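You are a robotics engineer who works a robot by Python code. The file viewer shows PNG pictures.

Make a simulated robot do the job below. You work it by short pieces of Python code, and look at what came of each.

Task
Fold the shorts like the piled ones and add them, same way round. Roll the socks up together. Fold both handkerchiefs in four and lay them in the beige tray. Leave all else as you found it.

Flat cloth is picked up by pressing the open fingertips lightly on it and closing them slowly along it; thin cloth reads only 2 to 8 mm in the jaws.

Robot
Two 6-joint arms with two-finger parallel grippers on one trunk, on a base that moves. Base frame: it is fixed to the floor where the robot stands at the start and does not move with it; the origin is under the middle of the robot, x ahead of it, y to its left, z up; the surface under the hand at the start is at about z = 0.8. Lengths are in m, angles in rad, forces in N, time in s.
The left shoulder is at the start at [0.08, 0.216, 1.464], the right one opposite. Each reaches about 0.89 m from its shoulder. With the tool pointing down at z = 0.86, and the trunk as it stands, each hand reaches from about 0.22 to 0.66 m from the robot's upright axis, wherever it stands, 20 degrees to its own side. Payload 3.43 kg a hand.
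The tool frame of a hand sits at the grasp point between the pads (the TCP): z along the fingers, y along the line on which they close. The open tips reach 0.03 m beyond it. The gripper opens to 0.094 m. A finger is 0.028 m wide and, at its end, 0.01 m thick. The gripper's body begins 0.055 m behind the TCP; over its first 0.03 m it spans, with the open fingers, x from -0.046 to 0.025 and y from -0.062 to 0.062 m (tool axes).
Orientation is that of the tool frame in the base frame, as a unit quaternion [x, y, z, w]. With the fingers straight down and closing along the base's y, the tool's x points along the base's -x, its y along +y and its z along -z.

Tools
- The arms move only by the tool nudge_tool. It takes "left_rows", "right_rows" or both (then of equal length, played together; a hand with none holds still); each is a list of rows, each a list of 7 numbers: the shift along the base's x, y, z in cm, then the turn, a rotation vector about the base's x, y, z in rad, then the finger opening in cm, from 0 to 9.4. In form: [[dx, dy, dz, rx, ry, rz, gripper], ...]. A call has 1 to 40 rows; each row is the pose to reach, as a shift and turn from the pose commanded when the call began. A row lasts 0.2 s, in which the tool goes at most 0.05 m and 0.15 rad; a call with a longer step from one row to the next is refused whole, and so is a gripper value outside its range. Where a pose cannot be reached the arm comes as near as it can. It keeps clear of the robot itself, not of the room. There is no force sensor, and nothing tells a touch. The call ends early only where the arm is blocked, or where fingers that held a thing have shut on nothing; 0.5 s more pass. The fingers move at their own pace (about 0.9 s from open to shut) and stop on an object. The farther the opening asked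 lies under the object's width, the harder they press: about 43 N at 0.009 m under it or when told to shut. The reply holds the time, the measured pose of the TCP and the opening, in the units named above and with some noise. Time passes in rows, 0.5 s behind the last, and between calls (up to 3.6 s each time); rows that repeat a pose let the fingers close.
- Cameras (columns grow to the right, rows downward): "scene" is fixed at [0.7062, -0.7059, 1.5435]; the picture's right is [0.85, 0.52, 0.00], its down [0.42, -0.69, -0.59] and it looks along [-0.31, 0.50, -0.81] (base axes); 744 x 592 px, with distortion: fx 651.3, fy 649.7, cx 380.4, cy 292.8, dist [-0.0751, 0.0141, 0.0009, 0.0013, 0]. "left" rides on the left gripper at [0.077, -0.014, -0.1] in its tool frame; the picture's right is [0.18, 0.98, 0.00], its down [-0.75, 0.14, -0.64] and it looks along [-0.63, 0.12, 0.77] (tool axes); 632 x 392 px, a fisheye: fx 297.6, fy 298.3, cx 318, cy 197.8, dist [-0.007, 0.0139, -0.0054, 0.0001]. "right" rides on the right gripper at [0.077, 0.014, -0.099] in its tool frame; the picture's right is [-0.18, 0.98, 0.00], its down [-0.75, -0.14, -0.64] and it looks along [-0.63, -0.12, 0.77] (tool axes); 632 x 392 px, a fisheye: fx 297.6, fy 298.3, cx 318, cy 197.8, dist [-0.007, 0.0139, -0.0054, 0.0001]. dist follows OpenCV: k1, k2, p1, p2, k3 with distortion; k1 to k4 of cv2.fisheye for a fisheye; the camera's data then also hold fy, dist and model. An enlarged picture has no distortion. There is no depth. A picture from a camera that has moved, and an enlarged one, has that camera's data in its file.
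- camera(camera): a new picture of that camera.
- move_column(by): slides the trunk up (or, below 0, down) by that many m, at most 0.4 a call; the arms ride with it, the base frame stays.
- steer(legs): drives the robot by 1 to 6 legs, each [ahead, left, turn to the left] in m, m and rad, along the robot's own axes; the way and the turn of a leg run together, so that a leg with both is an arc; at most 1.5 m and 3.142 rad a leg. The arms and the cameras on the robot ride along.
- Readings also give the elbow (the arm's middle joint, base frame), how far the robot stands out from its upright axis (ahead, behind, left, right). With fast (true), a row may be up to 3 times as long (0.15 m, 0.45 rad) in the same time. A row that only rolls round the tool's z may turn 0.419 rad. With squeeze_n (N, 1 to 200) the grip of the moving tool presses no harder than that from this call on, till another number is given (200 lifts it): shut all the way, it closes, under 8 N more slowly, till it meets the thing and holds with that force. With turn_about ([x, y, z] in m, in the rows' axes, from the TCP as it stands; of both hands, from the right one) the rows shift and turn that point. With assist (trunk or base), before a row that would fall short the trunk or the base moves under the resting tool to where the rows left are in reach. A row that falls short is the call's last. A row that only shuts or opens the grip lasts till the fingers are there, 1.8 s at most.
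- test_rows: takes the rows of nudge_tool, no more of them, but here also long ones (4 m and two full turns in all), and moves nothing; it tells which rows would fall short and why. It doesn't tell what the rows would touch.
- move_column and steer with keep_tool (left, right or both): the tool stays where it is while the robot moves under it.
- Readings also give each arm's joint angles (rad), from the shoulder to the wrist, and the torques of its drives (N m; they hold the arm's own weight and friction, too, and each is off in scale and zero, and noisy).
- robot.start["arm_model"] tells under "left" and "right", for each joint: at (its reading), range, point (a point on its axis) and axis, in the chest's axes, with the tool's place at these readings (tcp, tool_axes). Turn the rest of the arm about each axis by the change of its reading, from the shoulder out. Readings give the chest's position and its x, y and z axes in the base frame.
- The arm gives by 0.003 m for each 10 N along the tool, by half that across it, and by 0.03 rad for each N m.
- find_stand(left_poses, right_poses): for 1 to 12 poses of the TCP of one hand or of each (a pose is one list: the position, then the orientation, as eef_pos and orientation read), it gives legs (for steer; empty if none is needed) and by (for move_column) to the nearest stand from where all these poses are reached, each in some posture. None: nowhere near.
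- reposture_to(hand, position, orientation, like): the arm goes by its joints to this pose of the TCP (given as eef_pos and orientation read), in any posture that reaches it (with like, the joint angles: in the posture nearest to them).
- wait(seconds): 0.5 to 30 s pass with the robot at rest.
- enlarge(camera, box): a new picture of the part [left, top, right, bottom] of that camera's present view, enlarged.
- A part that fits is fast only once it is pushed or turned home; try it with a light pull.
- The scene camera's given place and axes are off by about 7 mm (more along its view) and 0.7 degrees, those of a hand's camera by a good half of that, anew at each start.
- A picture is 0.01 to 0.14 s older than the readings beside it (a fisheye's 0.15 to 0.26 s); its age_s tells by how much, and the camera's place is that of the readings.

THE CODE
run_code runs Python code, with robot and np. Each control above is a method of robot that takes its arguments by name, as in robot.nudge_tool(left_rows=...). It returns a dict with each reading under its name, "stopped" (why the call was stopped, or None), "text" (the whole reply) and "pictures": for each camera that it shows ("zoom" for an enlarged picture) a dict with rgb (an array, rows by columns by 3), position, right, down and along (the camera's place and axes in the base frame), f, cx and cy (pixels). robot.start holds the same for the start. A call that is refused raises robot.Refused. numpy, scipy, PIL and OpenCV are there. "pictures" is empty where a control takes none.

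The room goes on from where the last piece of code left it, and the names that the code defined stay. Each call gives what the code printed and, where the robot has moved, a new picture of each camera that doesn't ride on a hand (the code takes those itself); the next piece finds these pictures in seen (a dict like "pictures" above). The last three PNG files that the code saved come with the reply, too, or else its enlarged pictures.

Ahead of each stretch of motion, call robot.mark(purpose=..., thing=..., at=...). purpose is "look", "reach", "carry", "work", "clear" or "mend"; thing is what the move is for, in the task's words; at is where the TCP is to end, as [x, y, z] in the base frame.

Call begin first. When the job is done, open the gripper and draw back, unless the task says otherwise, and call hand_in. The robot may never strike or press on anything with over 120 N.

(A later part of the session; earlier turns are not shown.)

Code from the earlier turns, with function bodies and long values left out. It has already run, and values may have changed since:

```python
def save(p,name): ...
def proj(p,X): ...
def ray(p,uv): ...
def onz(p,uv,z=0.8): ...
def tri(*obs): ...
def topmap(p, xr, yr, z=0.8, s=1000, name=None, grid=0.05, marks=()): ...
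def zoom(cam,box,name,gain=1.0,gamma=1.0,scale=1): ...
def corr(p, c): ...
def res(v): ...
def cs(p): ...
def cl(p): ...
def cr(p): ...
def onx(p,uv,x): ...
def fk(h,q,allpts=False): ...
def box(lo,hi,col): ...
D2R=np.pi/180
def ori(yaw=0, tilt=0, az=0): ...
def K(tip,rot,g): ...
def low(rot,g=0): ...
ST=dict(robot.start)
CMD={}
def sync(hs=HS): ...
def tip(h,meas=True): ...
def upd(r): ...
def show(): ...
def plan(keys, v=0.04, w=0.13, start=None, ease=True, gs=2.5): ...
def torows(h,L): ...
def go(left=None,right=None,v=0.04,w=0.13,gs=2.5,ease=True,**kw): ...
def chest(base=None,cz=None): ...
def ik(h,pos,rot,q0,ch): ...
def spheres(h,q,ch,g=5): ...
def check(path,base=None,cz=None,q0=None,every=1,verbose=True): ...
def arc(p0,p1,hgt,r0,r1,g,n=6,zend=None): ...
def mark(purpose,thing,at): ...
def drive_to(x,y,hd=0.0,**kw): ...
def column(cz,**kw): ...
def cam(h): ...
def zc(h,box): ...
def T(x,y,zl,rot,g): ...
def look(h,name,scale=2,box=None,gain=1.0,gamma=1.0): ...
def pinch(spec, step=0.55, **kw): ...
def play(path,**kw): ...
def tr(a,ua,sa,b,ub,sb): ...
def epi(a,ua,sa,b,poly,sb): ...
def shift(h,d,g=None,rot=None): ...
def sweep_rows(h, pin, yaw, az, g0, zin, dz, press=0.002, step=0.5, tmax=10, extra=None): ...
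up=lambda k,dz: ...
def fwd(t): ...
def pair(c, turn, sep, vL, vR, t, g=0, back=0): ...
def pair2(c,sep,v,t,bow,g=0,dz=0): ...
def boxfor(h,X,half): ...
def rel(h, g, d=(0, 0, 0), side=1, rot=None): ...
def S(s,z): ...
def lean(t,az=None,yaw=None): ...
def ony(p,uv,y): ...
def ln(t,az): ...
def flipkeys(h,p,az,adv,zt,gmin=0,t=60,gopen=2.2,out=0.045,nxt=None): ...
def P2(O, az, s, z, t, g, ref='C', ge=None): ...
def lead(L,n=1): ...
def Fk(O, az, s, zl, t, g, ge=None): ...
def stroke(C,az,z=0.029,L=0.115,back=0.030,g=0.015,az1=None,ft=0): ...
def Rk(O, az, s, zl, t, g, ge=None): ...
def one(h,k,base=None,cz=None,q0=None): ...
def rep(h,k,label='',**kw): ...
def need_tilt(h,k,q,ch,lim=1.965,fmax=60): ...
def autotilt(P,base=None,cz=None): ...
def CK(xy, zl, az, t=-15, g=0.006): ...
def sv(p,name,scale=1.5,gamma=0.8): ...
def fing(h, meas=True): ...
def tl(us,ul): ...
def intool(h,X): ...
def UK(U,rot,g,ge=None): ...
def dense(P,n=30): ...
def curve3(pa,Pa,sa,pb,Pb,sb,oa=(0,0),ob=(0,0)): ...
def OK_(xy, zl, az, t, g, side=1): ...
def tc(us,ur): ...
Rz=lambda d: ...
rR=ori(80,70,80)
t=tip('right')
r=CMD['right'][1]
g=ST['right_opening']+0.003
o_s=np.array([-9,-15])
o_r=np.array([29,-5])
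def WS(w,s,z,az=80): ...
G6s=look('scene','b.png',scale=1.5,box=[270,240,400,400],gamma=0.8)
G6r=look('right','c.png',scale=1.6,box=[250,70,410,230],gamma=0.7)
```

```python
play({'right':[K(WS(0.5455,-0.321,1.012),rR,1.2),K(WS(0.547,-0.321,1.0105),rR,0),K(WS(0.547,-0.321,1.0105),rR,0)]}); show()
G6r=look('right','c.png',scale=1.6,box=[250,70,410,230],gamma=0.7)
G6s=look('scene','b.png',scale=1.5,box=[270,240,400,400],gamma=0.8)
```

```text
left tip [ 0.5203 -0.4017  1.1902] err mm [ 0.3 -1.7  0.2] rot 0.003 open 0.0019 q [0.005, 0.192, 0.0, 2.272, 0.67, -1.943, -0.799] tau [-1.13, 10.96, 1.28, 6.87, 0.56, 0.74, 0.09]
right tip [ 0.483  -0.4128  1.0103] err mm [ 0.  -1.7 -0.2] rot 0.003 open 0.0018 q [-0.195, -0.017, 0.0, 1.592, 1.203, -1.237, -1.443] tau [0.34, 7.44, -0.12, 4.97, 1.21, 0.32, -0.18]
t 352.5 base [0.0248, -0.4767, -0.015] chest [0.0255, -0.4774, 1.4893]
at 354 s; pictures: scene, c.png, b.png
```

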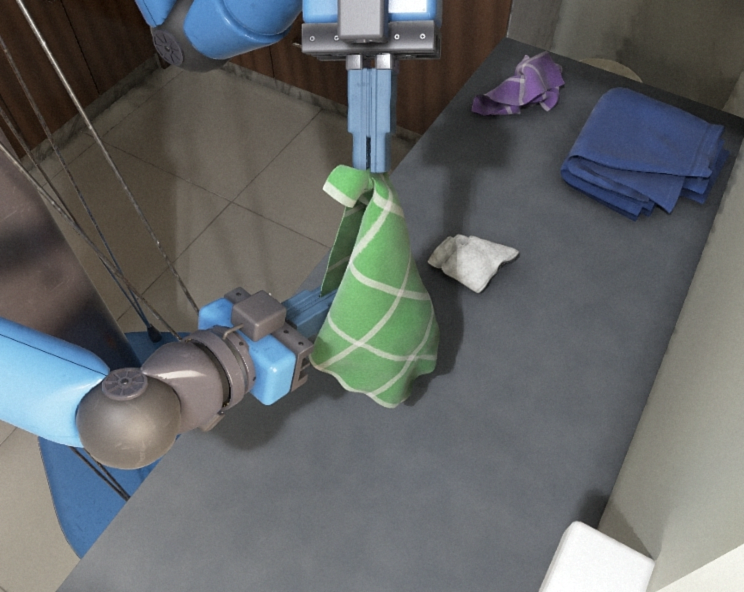

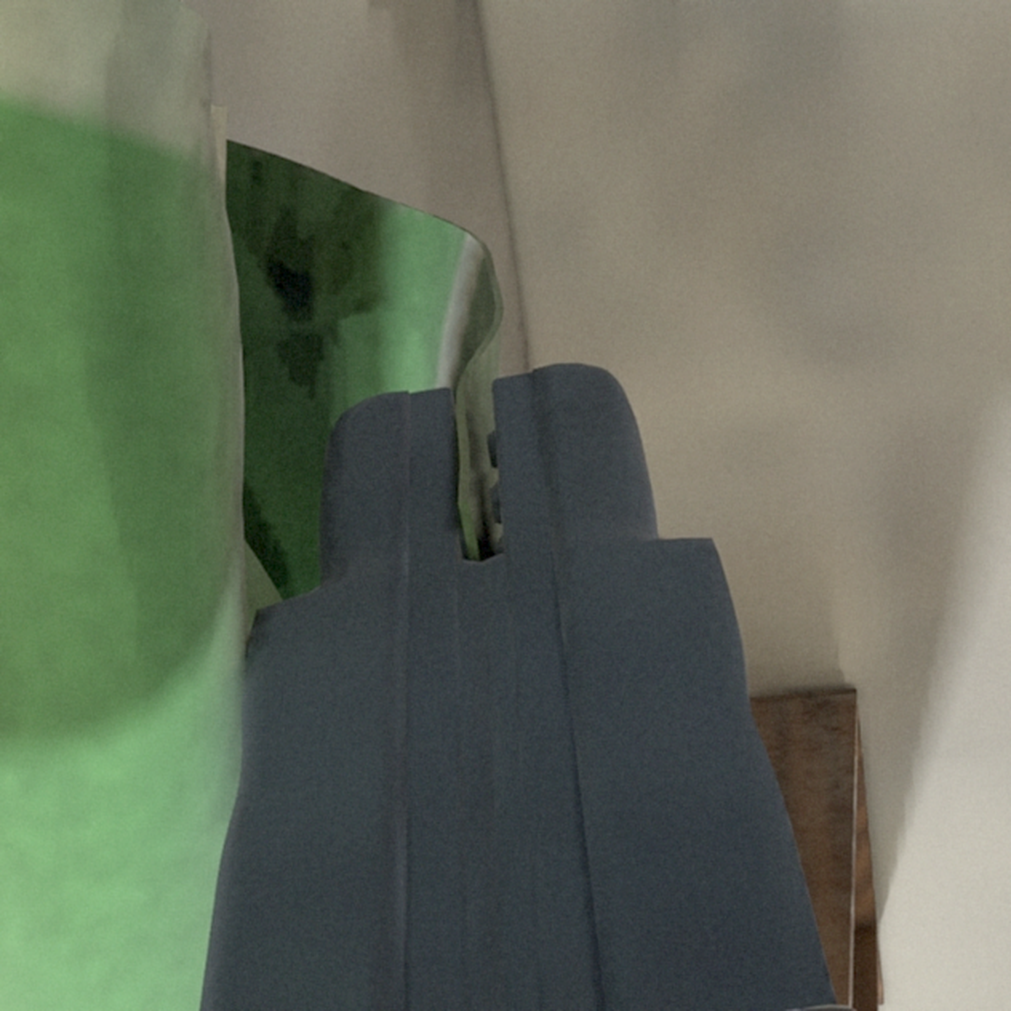

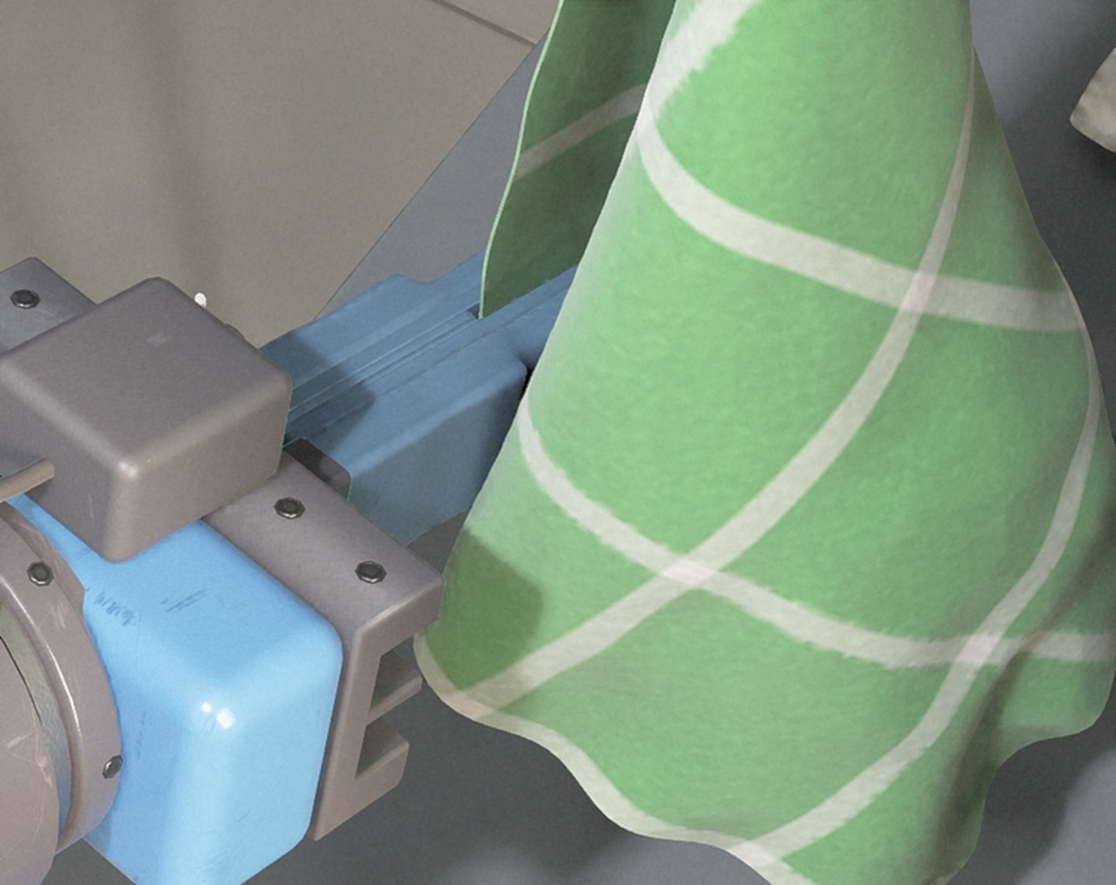

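```python
rl=CMD['left'][1]
keys={'left':[K((0.52,-0.392,1.18),Rz(45)*rl,0),K((0.53,-0.378,1.16),ori(32,37,-5),0),K((0.545,-0.368,1.135),ori(88,28,0),0)],
      'right':[K((0.49,-0.47,1.04),ori(82,58,72),0),K((0.515,-0.52,1.088),ori(85,43,50),0),K((0.545,-0.546,1.135),ori(88,31,15),0)]}
P=plan(keys,v=0.03,w=0.14); check(P,every=2)
print([round(float(np.linalg.norm((a[0]+0.03*a[1].apply([0,0,1]))-(b[0]+0.03*b[1].apply([0,0,1])))),3) for a,b in zip(P['left'],P['right'])])
print(robot.test_rows(left_rows=torows('left',P['left']),right_rows=torows('right',P['right']))['text'])
```

```text
0 | l [-0.00  0.17  2.30  0.62 -1.91 -0.75] e0.000 wall0.273 sill0.28 tab0.387 | r [-0.19 -0.02  1.62  1.17 -1.24 -1.42] e0.000 wall0.284 sill0.23 tab0.160 | gap 0.135
 2 | l [-0.09  0.09  2.39  0.41 -1.82 -0.55] e0.000 wall0.284 sill0.28 tab0.408 | r [-0.16 -0.05  1.72  1.07 -1.29 -1.38] e0.000 wall0.286 sill0.23 tab0.180 | gap 0.135
 4 | l [-0.21  0.04  2.43  0.16 -1.75 -0.32] e0.000 wall0.286 sill0.28 tab0.405 | r [-0.13 -0.06  1.82  0.98 -1.33 -1.34] e0.000 wall0.287 sill0.23 tab0.201 | gap 0.136
 6 | l [-0.32  0.03  2.44 -0.06 -1.73 -0.07] e0.000 wall0.288 sill0.28 tab0.401 | r [-0.12 -0.07  1.90  0.89 -1.37 -1.30] e0.000 wall0.288 sill0.23 tab0.223 | gap 0.137
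 8 | l [-0.33  0.03  2.42 -0.10 -1.74  0.19] e0.000 wall0.287 sill0.28 tab0.401 | r [-0.12 -0.07  1.99  0.77 -1.41 -1.27] e0.000 wall0.289 sill0.23 tab0.249 | gap 0.129
10 | l [-0.34  0.05  2.40 -0.14 -1.76  0.44] e0.000 wall0.284 sill0.27 tab0.403 | r [-0.14 -0.06  2.07  0.65 -1.45 -1.24] e0.000 wall0.287 sill0.23 tab0.275 | gap 0.122
12 | l [-0.34  0.07  2.37 -0.16 -1.79  0.70] e0.000 wall0.279 sill0.27 tab0.407 | r [-0.16 -0.04  2.13  0.53 -1.49 -1.21] e0.000 wall0.286 sill0.23 tab0.301 | gap 0.118
14 | l [-0.34  0.09  2.34 -0.17 -1.81  0.95] e0.000 wall0.275 sill0.27 tab0.400 | r [-0.20 -0.01  2.17  0.40 -1.55 -1.19] e0.000 wall0.282 sill0.23 tab0.327 | gap 0.093
16 | l [-0.33  0.11  2.30 -0.19 -1.85  1.20] e0.000 wall0.270 sill0.26 tab0.394 | r [-0.24  0.04  2.20  0.27 -1.64 -1.18] e0.000 wall0.277 sill0.22 tab0.348 | gap 0.069
18 | l [-0.32  0.14  2.26 -0.18 -1.87  1.45] e0.000 wall0.265 sill0.26 tab0.377 | r [-0.29  0.09  2.20  0.13 -1.73 -1.19] e0.000 wall0.269 sill0.21 tab0.363 | gap 0.050
20 | l [-0.30  0.16  2.22 -0.16 -1.90  1.70] e0.000 wall0.260 sill0.26 tab0.378 | r [-0.34  0.15  2.20 -0.00 -1.80 -1.21] e0.000 wall0.261 sill0.21 tab0.372 | gap 0.038
21 | l [-0.30  0.17  2.21 -0.15 -1.91  1.76] e0.000 wall0.258 sill0.26 tab0.378 | r [-0.36  0.16  2.19 -0.04 -1.82 -1.22] e0.000 wall0.259 sill0.20 tab0.375 | gap 0.036
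[0.181, 0.177, 0.173, 0.17, 0.167, 0.164, 0.162, 0.16, 0.159, 0.158, 0.158, 0.158, 0.159, 0.16, 0.161, 0.163, 0.165, 0.168, 0.171, 0.173, 0.176, 0.178]
every row is in reach
at 354 s; pictures: scene
```

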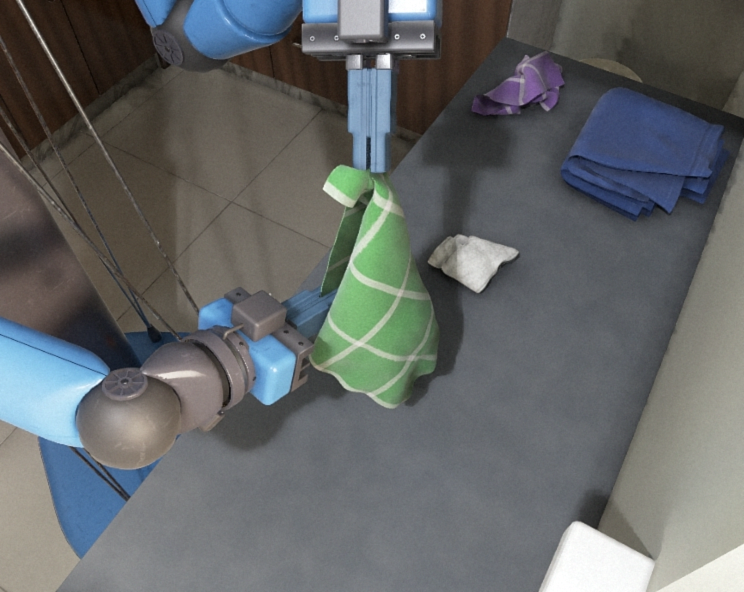

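```python
keys['left'][2]=K((0.545,-0.368,1.135),ori(78,29,-15),0); keys['right'][2]=K((0.545,-0.546,1.135),ori(88,33,28),0)
P=plan(keys,v=0.03,w=0.14); check(P,every=30)
mark('work','green handkerchief',keys['right'][2][0])
print(play(P)); show()
```

```text
0 | l [-0.00  0.17  2.30  0.62 -1.91 -0.75] e0.000 wall0.273 sill0.28 tab0.387 | r [-0.19 -0.02  1.62  1.17 -1.24 -1.42] e0.000 wall0.284 sill0.23 tab0.160 | gap 0.135
20 | l [-0.21  0.15  2.23  0.02 -1.87  1.60] e0.000 wall0.258 sill0.26 tab0.376 | r [-0.27  0.15  2.20  0.13 -1.78 -1.21] e0.000 wall0.258 sill0.20 tab0.372 | gap 0.069
True
left tip [ 0.5451 -0.3703  1.1355] err mm [ 0.1 -2.3  0.5] rot 0.007 open 0.0019 q [-0.22, 0.152, 0.0, 2.231, 0.019, -1.878, 1.597] tau [-1.25, 10.7, 1.41, 7.63, -0.07, 0.66, 0.14]
right tip [ 0.5444 -0.5477  1.1346] err mm [-0.6 -1.7 -0.4] rot 0.004 open 0.0018 q [-0.271, 0.141, 0.0, 2.206, 0.126, -1.784, -1.213] tau [0.31, 8.8, -0.08, 4.26, 0.16, 1.13, -0.19]
t 358.5 base [0.0248, -0.4767, -0.015] chest [0.0253, -0.4775, 1.4893]
at 359 s; pictures: scene
```

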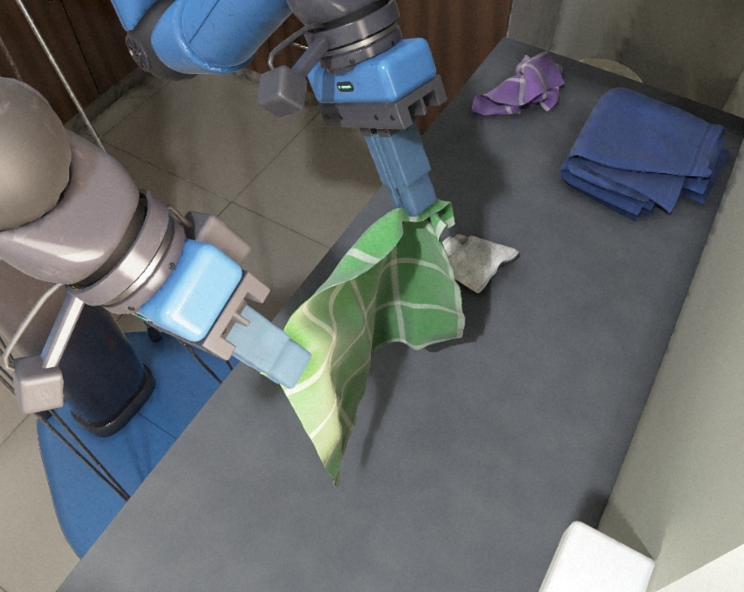

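```python
G6s=look('scene','b.png',scale=1.5,box=[220,170,560,530],gamma=0.8)
G6r=look('right','c.png',scale=1.8,gamma=0.7)
G6l=look('left','a.png',scale=1.8,gamma=0.7)
```

```text
at 360 s; pictures: b.png, c.png, a.png
```

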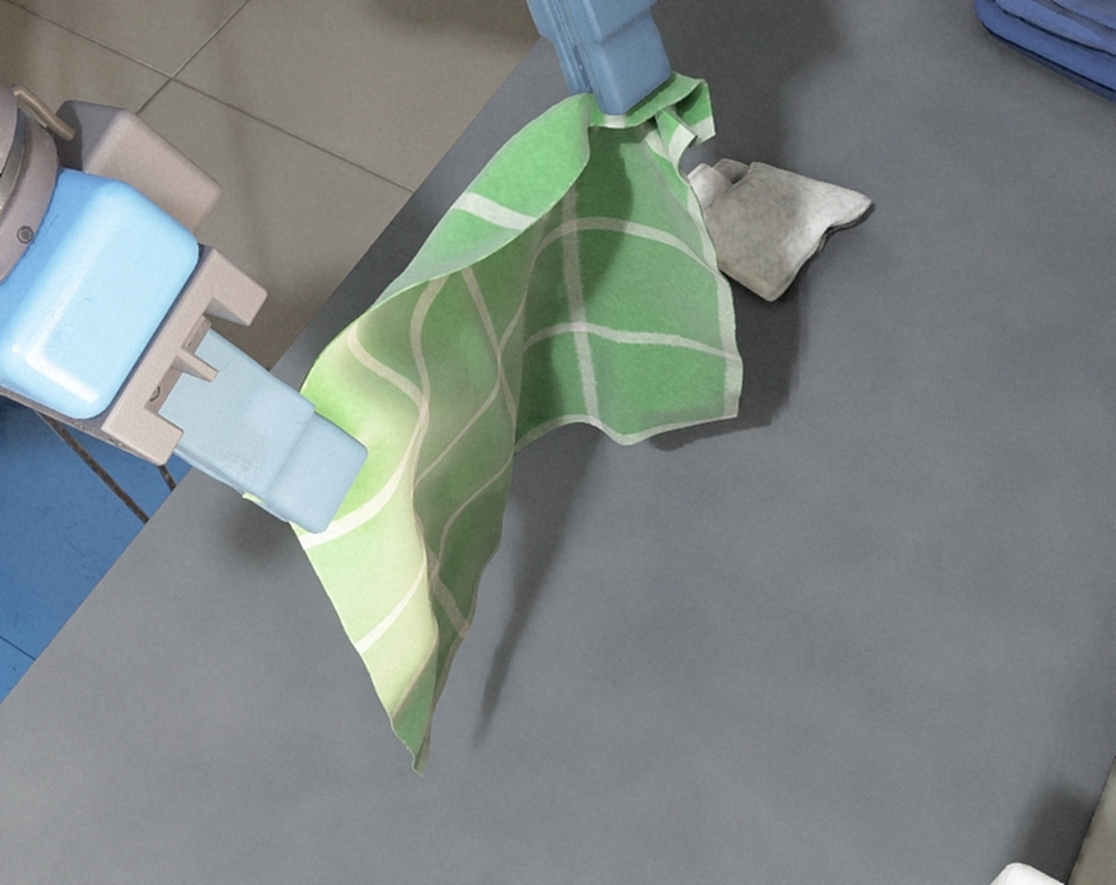

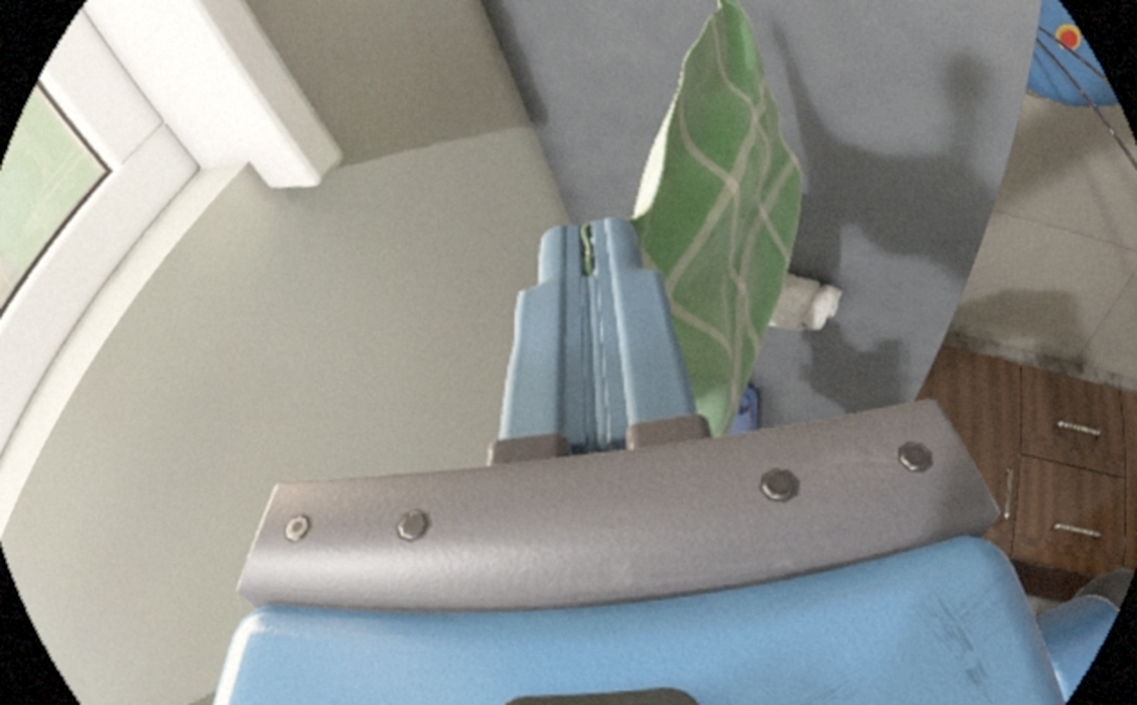

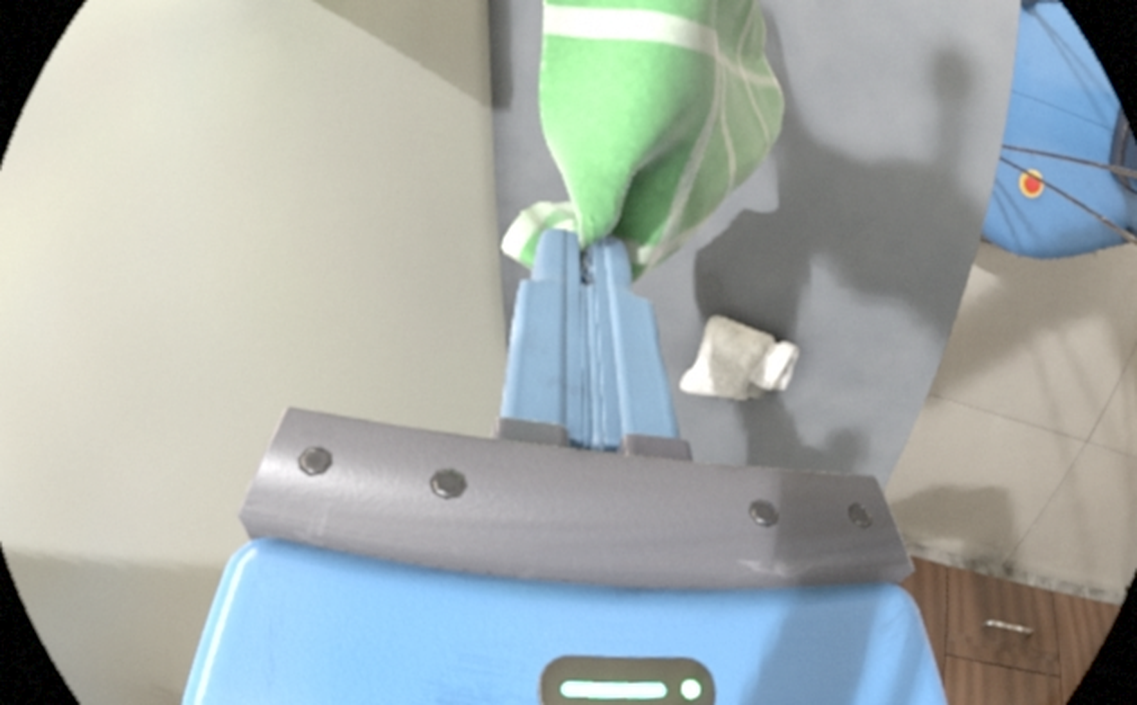

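```python
yl,yr=-0.362,-0.552
def two(x,z,tl,lean=8,yawl=82,yawr=88,dy=0,g=0):
    return (K((x,yl+dy,z),fwd(tl)*ori(yawl,lean,270),g),K((x,yr-dy,z),fwd(tl)*ori(yawr,lean*1.5,90),g))
ks=[two(0.63,1.125,31),two(0.685,1.085,30),two(0.635,1.02,24),two(0.53,0.915,16),two(0.445,0.835,10,5,86,90),two(0.40,0.808,6,2,88,90)]
keys={'left':[k[0] for k in ks],'right':[k[1] for k in ks]}
P=plan(keys,v=[0.03,0.025,0.03,0.035,0.03,0.02]); check(P,every=3)
print(robot.test_rows(left_rows=torows('left',P['left']),right_rows=torows('right',P['right']))['text'])
```

```text
0 | l [-0.20  0.18  2.18  0.03 -1.85  1.59] e0.000 wall0.241 sill0.25 tab0.353 | r [-0.26  0.18  2.15  0.12 -1.76 -1.24] e0.000 wall0.241 sill0.19 tab0.374 | gap 0.071
 3 | l [-0.15  0.31  1.92  0.06 -1.68  1.57] e0.000 wall0.162 sill0.19 tab0.318 | r [-0.23  0.34  1.87  0.10 -1.64 -1.34] e0.000 wall0.162 sill0.11 tab0.321 | gap 0.077
 6 | l [-0.13  0.38  1.67  0.07 -1.53  1.55] e0.000 wall0.122 sill0.17 tab0.320 | r [-0.21  0.40  1.62  0.11 -1.49 -1.37] e0.000 wall0.122 sill0.06 tab0.320 | gap 0.077
 9 | l [-0.14  0.22  1.70  0.08 -1.51  1.57] e0.000 wall0.174 sill0.20 tab0.258 | r [-0.23  0.25  1.64  0.12 -1.47 -1.35] e0.000 wall0.172 sill0.11 tab0.257 | gap 0.077
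12 | l [-0.16  0.06  1.71  0.09 -1.44  1.59] e0.000 wall0.236 sill0.24 tab0.192 | r [-0.26  0.09  1.66  0.13 -1.41 -1.33] e0.000 wall0.235 sill0.18 tab0.192 | gap 0.077
15 | l [-0.21 -0.07  1.66  0.06 -1.35  1.68] e0.000 wall0.292 sill0.29 tab0.133 | r [-0.32 -0.03  1.61  0.10 -1.32 -1.28] e0.000 wall0.292 sill0.24 tab0.132 | gap 0.068
18 | l [-0.28 -0.15  1.60  0.02 -1.30  1.80] e0.000 wall0.340 sill0.34 tab0.093 | r [-0.40 -0.10  1.56  0.04 -1.29 -1.20] e0.000 wall0.340 sill0.30 tab0.092 | gap 0.053
20 | l [-0.31 -0.17  1.59 -0.00 -1.31  1.86] e0.000 wall0.360 sill0.36 tab0.082 | r [-0.46 -0.12  1.54  0.00 -1.30 -1.13] e0.000 wall0.360 sill0.32 tab0.082 | gap 0.044
every row is in reach
at 360 s; pictures: scene
```

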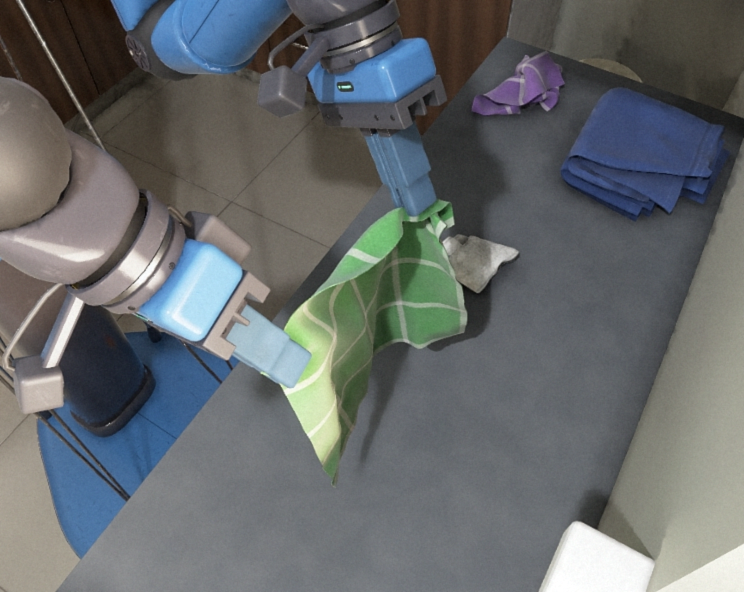

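```python
P1=plan({h:keys[h][:4] for h in keys},v=[0.028,0.02,0.028,0.033])
mark('work','green handkerchief',keys['right'][-1][0])
print(play(P1)); show()
G6s=look('scene','b.png',scale=1.5,box=[240,250,600,590],gamma=0.8)
topmap(G6s,(0.40,0.80),(-0.66,-0.22),z=0.801,s=2200,name='a.png')
```

```text
True
left tip [ 0.5293 -0.3641  0.9153] err mm [-0.7 -2.1  0.3] rot 0.003 open 0.0019 q [-0.178, 0.021, 0.0, 1.702, 0.086, -1.421, 1.597] tau [-0.12, 9.36, 1.0, 7.9, -0.19, 0.18, 0.14]
right tip [ 0.5292 -0.5532  0.915 ] err mm [-0.8 -1.2  0. ] rot 0.003 open 0.0018 q [-0.258, 0.049, 0.0, 1.658, 0.14, -1.386, -1.323] tau [1.03, 8.35, -0.23, 4.57, -0.13, 0.46, -0.22]
t 363.7 base [0.0248, -0.4767, -0.015] chest [0.025, -0.4773, 1.4894]
at 364 s; pictures: scene, b.png, a.png
```

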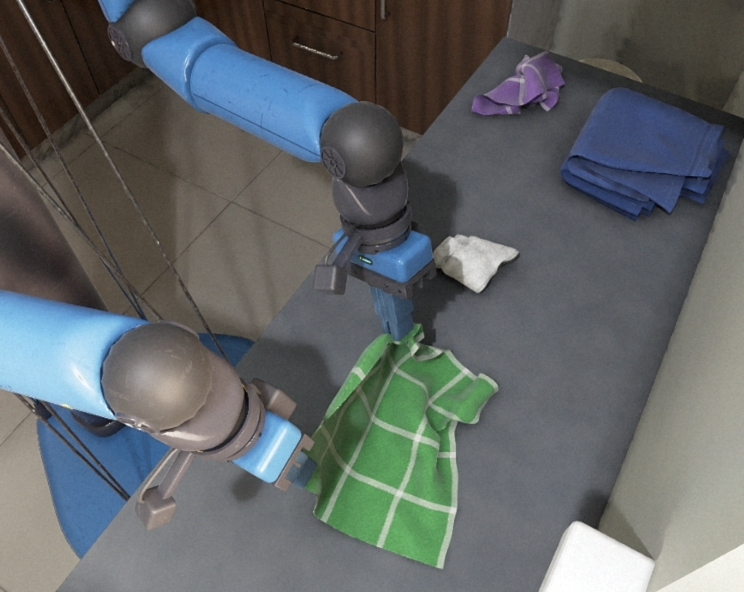

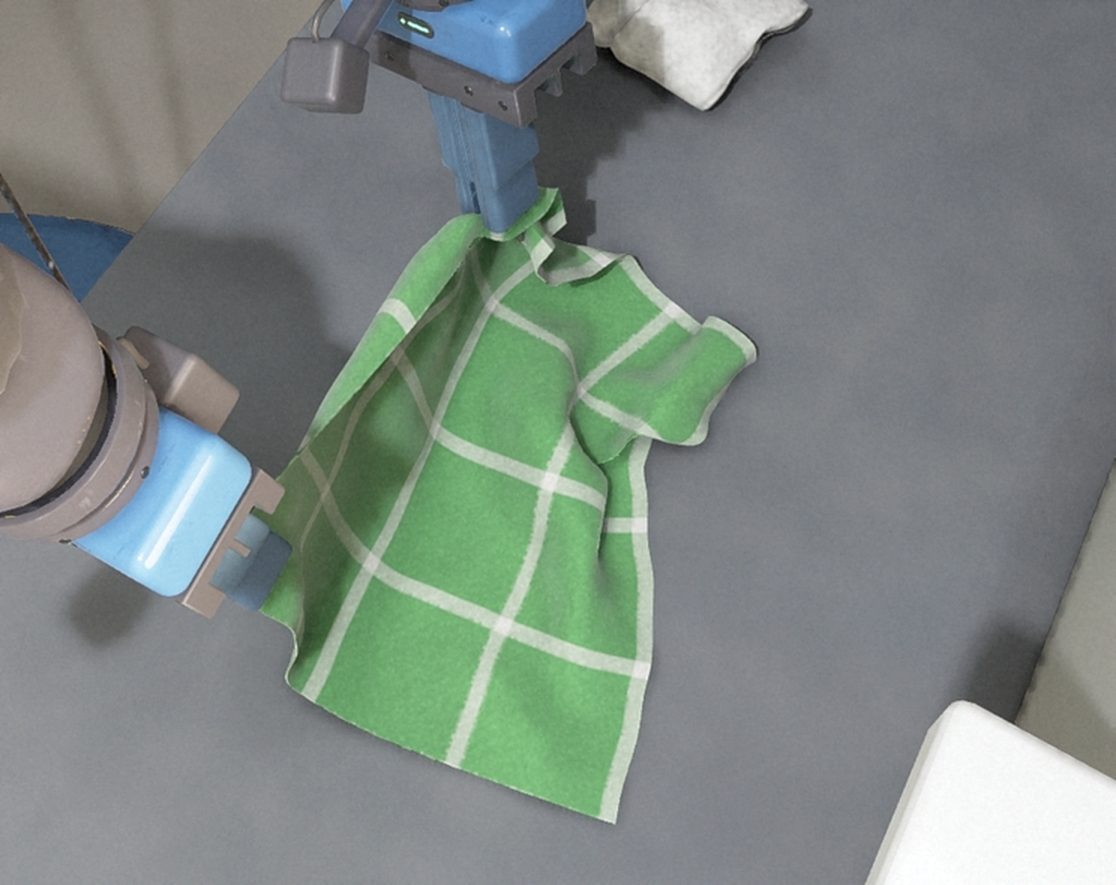

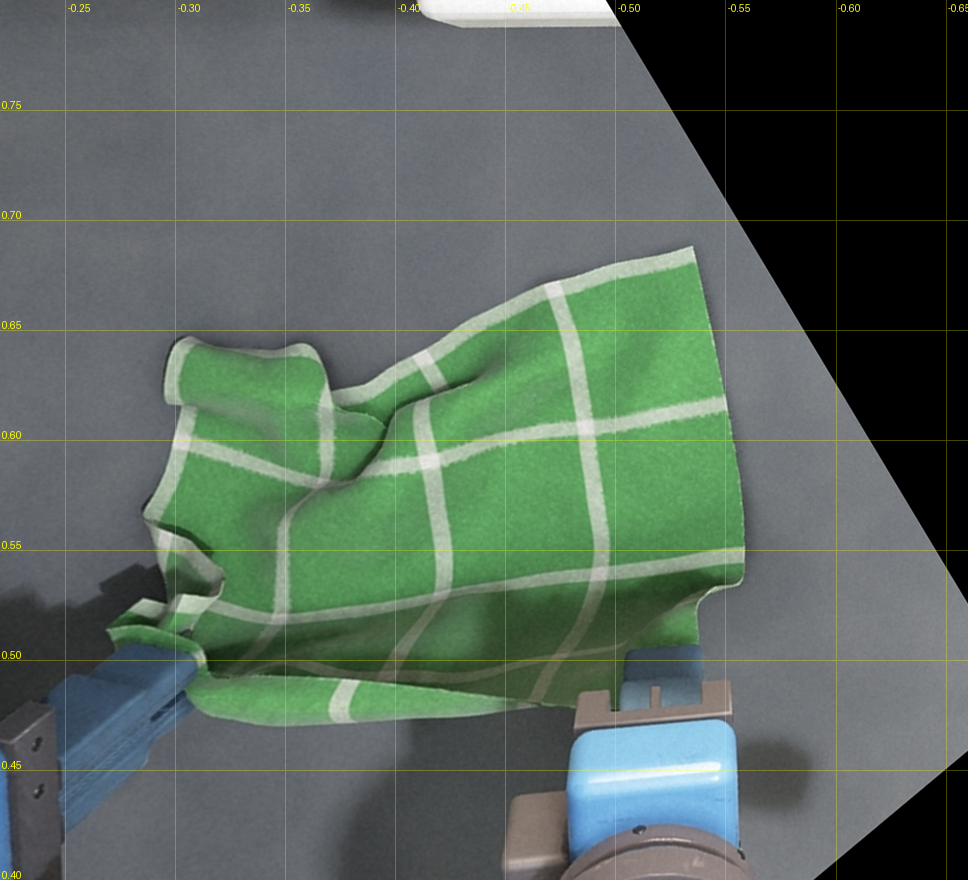

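```python
ks=[two(0.44,0.845,10,5,86,90),two(0.385,0.812,6,2,88,90,dy=0.003),two(0.378,0.808,6,2,88,90,dy=0.003)]
print(go(left=[k[0] for k in ks],right=[k[1] for k in ks],v=[0.033,0.025,0.01])); show()
G6s=look('scene','b.png',scale=1.5,box=[200,230,600,590],gamma=0.8)
topmap(G6s,(0.32,0.74),(-0.64,-0.20),z=0.801,s=2200,name='a.png')
look('left','c.png',scale=1.8,gamma=0.7)
```

```text
True
left tip [ 0.3777 -0.3616  0.8079] err mm [-0.3 -2.6 -0.1] rot 0.003 open 0.0019 q [-0.339, -0.229, 0.0, 1.641, 0.0, -1.304, 1.883] tau [0.25, 3.22, 1.41, 7.36, -0.54, -0.21, 0.15]
right tip [ 0.3773 -0.5561  0.8078] err mm [-0.7 -1.1 -0.2] rot 0.005 open 0.0018 q [-0.478, -0.182, 0.0, 1.599, -0.002, -1.299, -1.105] tau [1.41, 3.42, -0.27, 4.07, -0.56, -0.1, -0.21]
t 366.0 base [0.0248, -0.4767, -0.015] chest [0.0251, -0.4775, 1.4893]
at 366 s; pictures: scene, b.png, a.png, c.png
```

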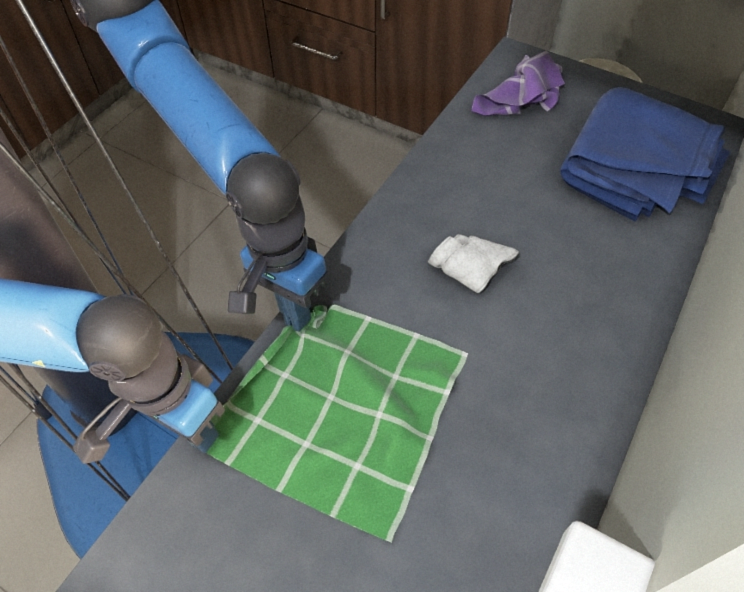

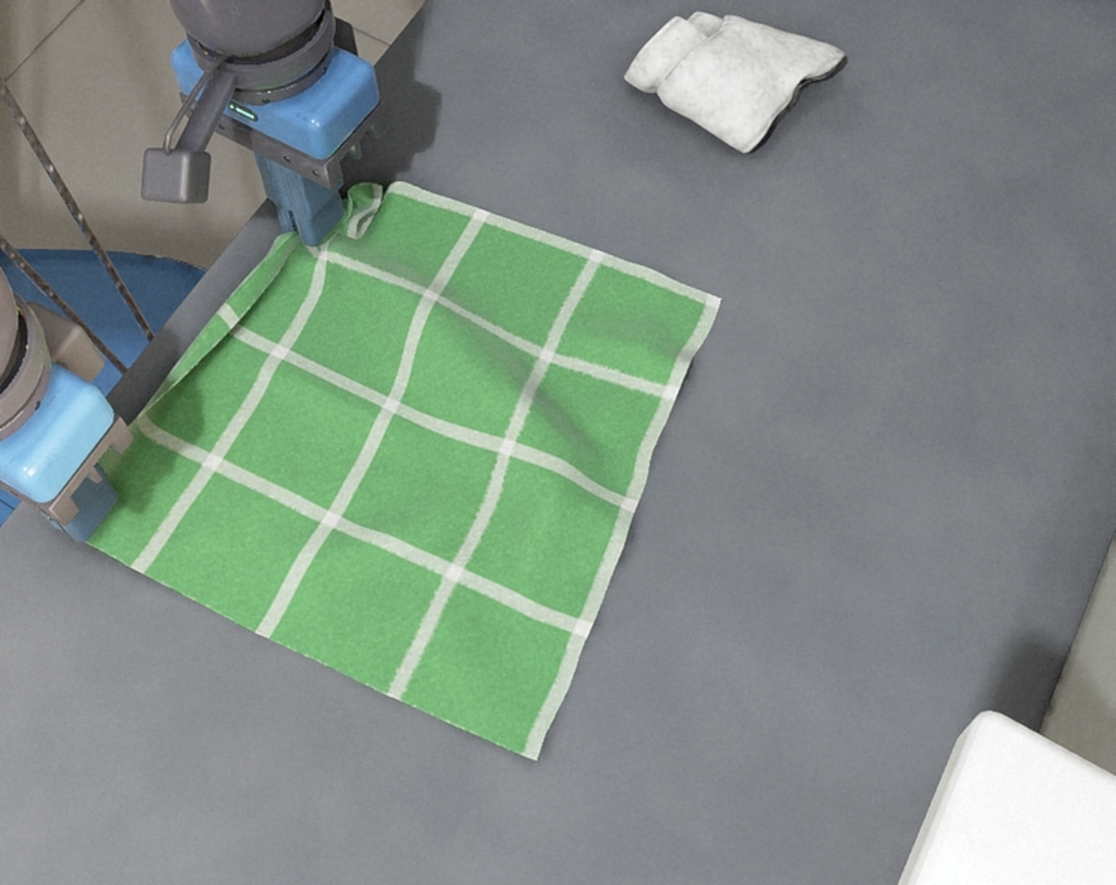

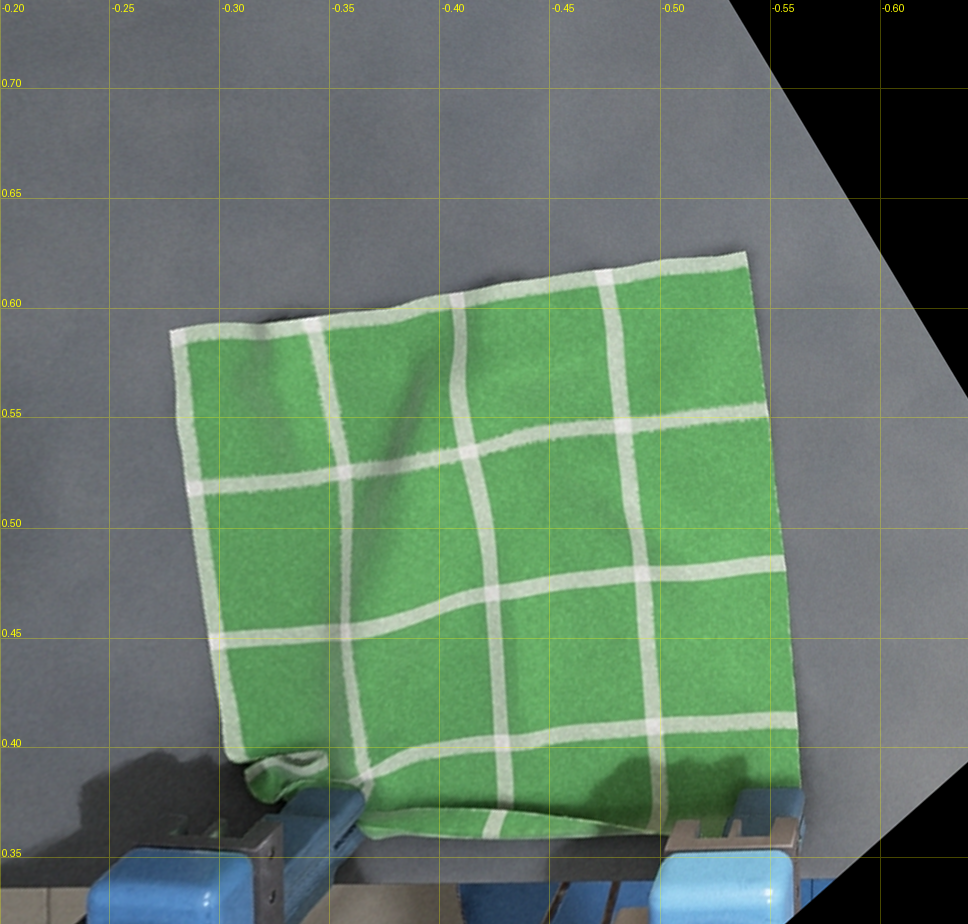

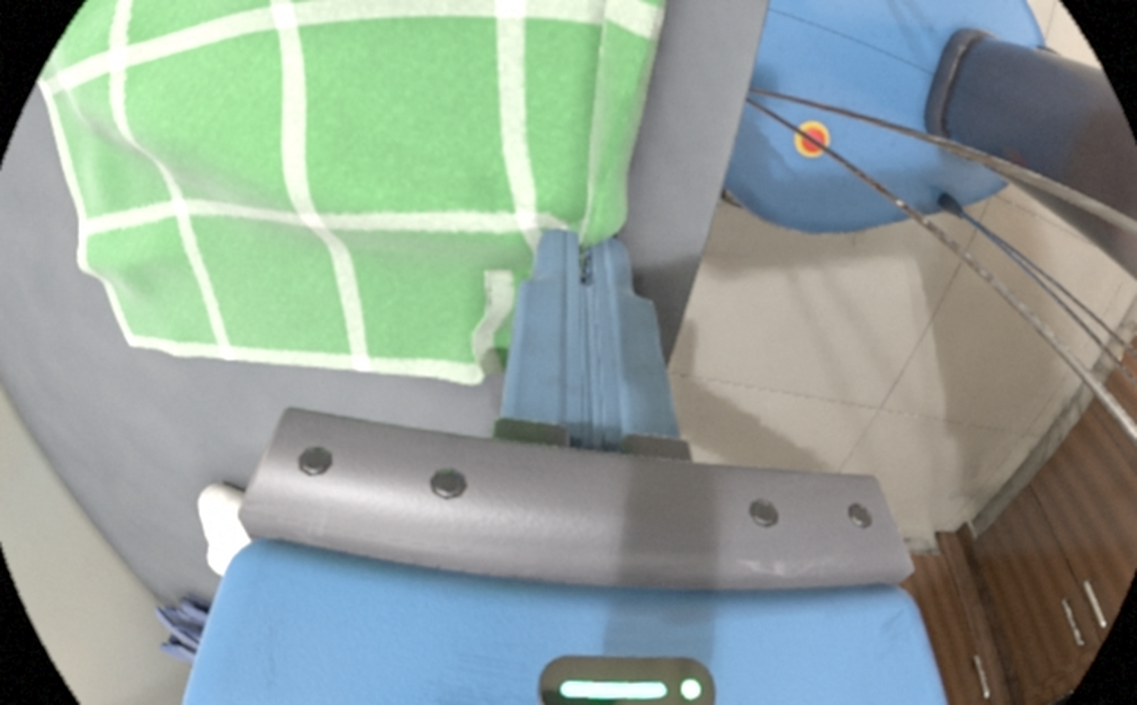

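```python
mark('clear','green handkerchief',(0.36,-0.335,0.885))
rl=CMD['left'][1]
P=plan({'left':[K((0.374,-0.359,0.809),rl,1.3),K((0.368,-0.359,0.814),rl,2.4),K((0.358,-0.356,0.835),rl,3.0),K((0.355,-0.335,0.856),ori(70,3,0),3.2)]},v=0.012,gs=1.0)
print(play({'left':lead(P['left'])})); show()
G6s=look('scene','b.png',scale=1.5,box=[230,260,410,410],gamma=0.8)
G6l=look('left','c.png',scale=1.6,box=[170,20,450,250],gamma=0.8)
topmap(G6l,(0.29,0.47),(-0.45,-0.25),z=0.801,s=4500,name='a.png',grid=0.02)
```

```text
True
left tip [ 0.3544 -0.3366  0.8559] err mm [-0.6 -1.6 -0.1] rot 0.008 open 0.0327 q [-0.288, -0.3, 0.0, 1.857, -0.009, -1.504, 1.518] tau [-1.25, 3.5, 1.25, 7.96, -0.03, 0.11, 0.14]
right tip [ 0.378  -0.5568  0.8077] err mm [-0.  -1.8 -0.3] rot 0.005 open 0.0018 q [-0.475, -0.18, 0.0, 1.597, -0.002, -1.297, -1.108] tau [0.17, 3.87, -0.27, 4.55, -0.04, 0.24, -0.18]
t 368.2 base [0.0248, -0.4767, -0.015] chest [0.0251, -0.4774, 1.4893]
at 368 s; pictures: scene, b.png, c.png, a.png
```

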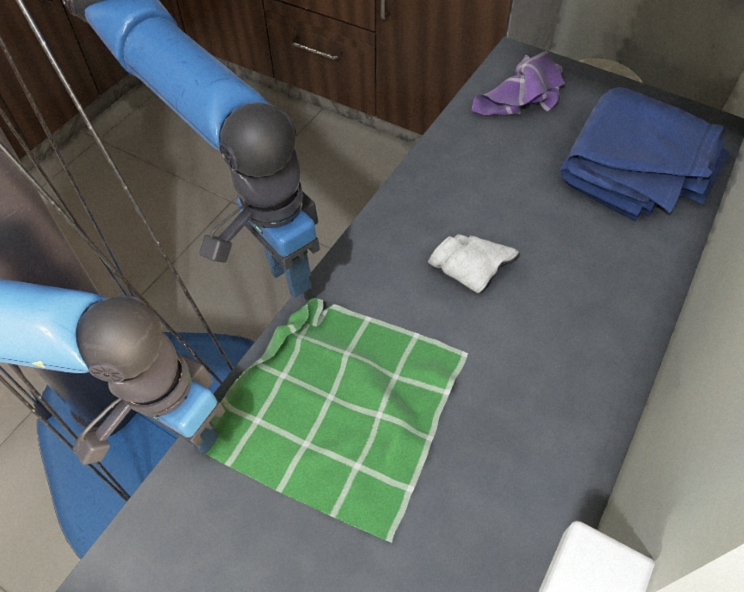

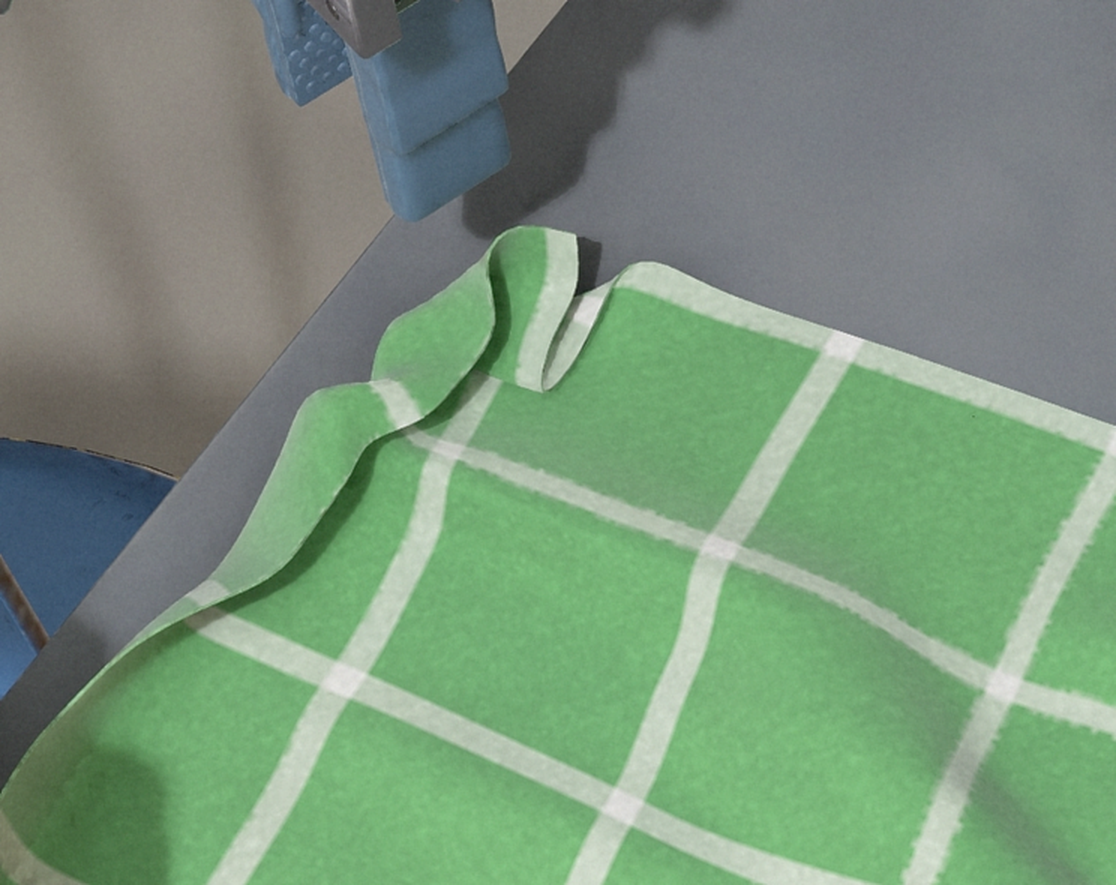

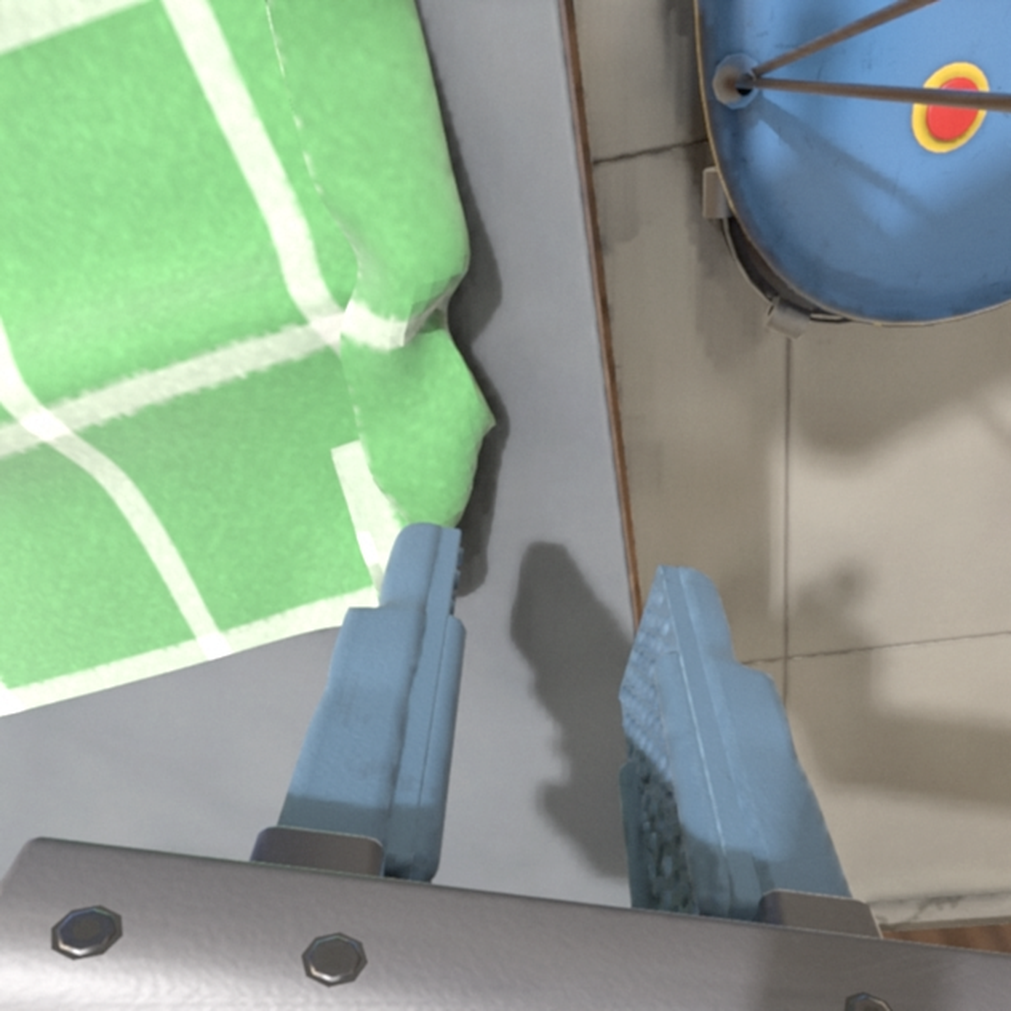

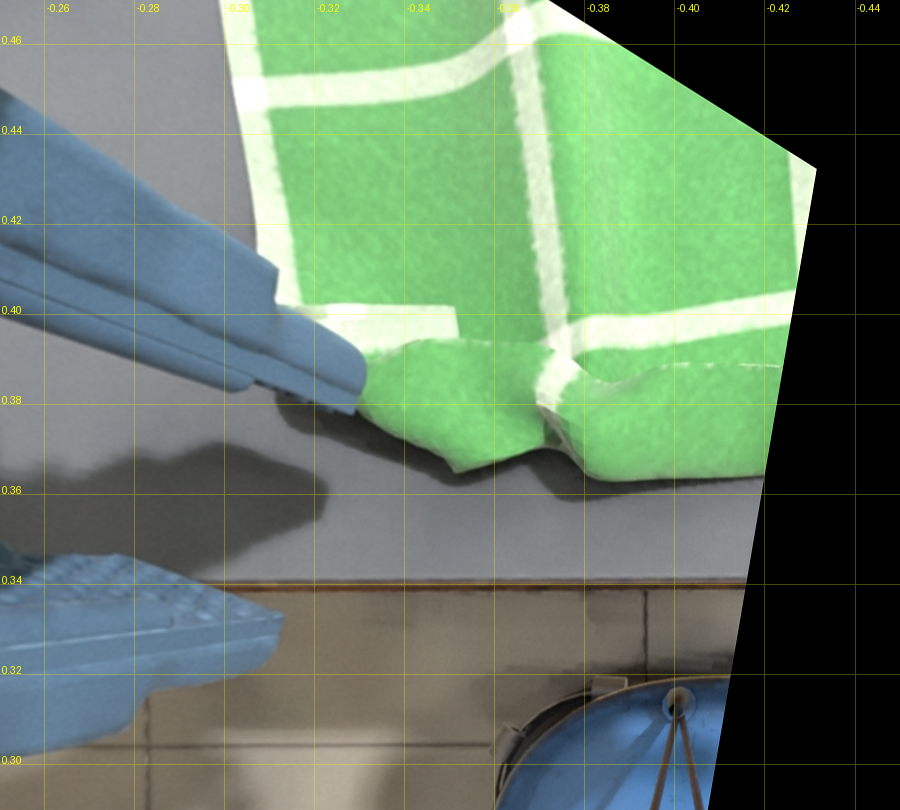

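```python
G7s=look('scene','b.png',scale=1.5,box=[285,285,345,340],gamma=0.7)
G7r=look('right','c.png',scale=1.6,box=boxfor('right',(0.385,-0.33,0.815),40),gamma=0.7)
G7l=look('left','a.png',scale=1.6,box=[235,90,325,190],gamma=1.3)
```

```text
at 368 s; pictures: b.png, c.png, a.png
```

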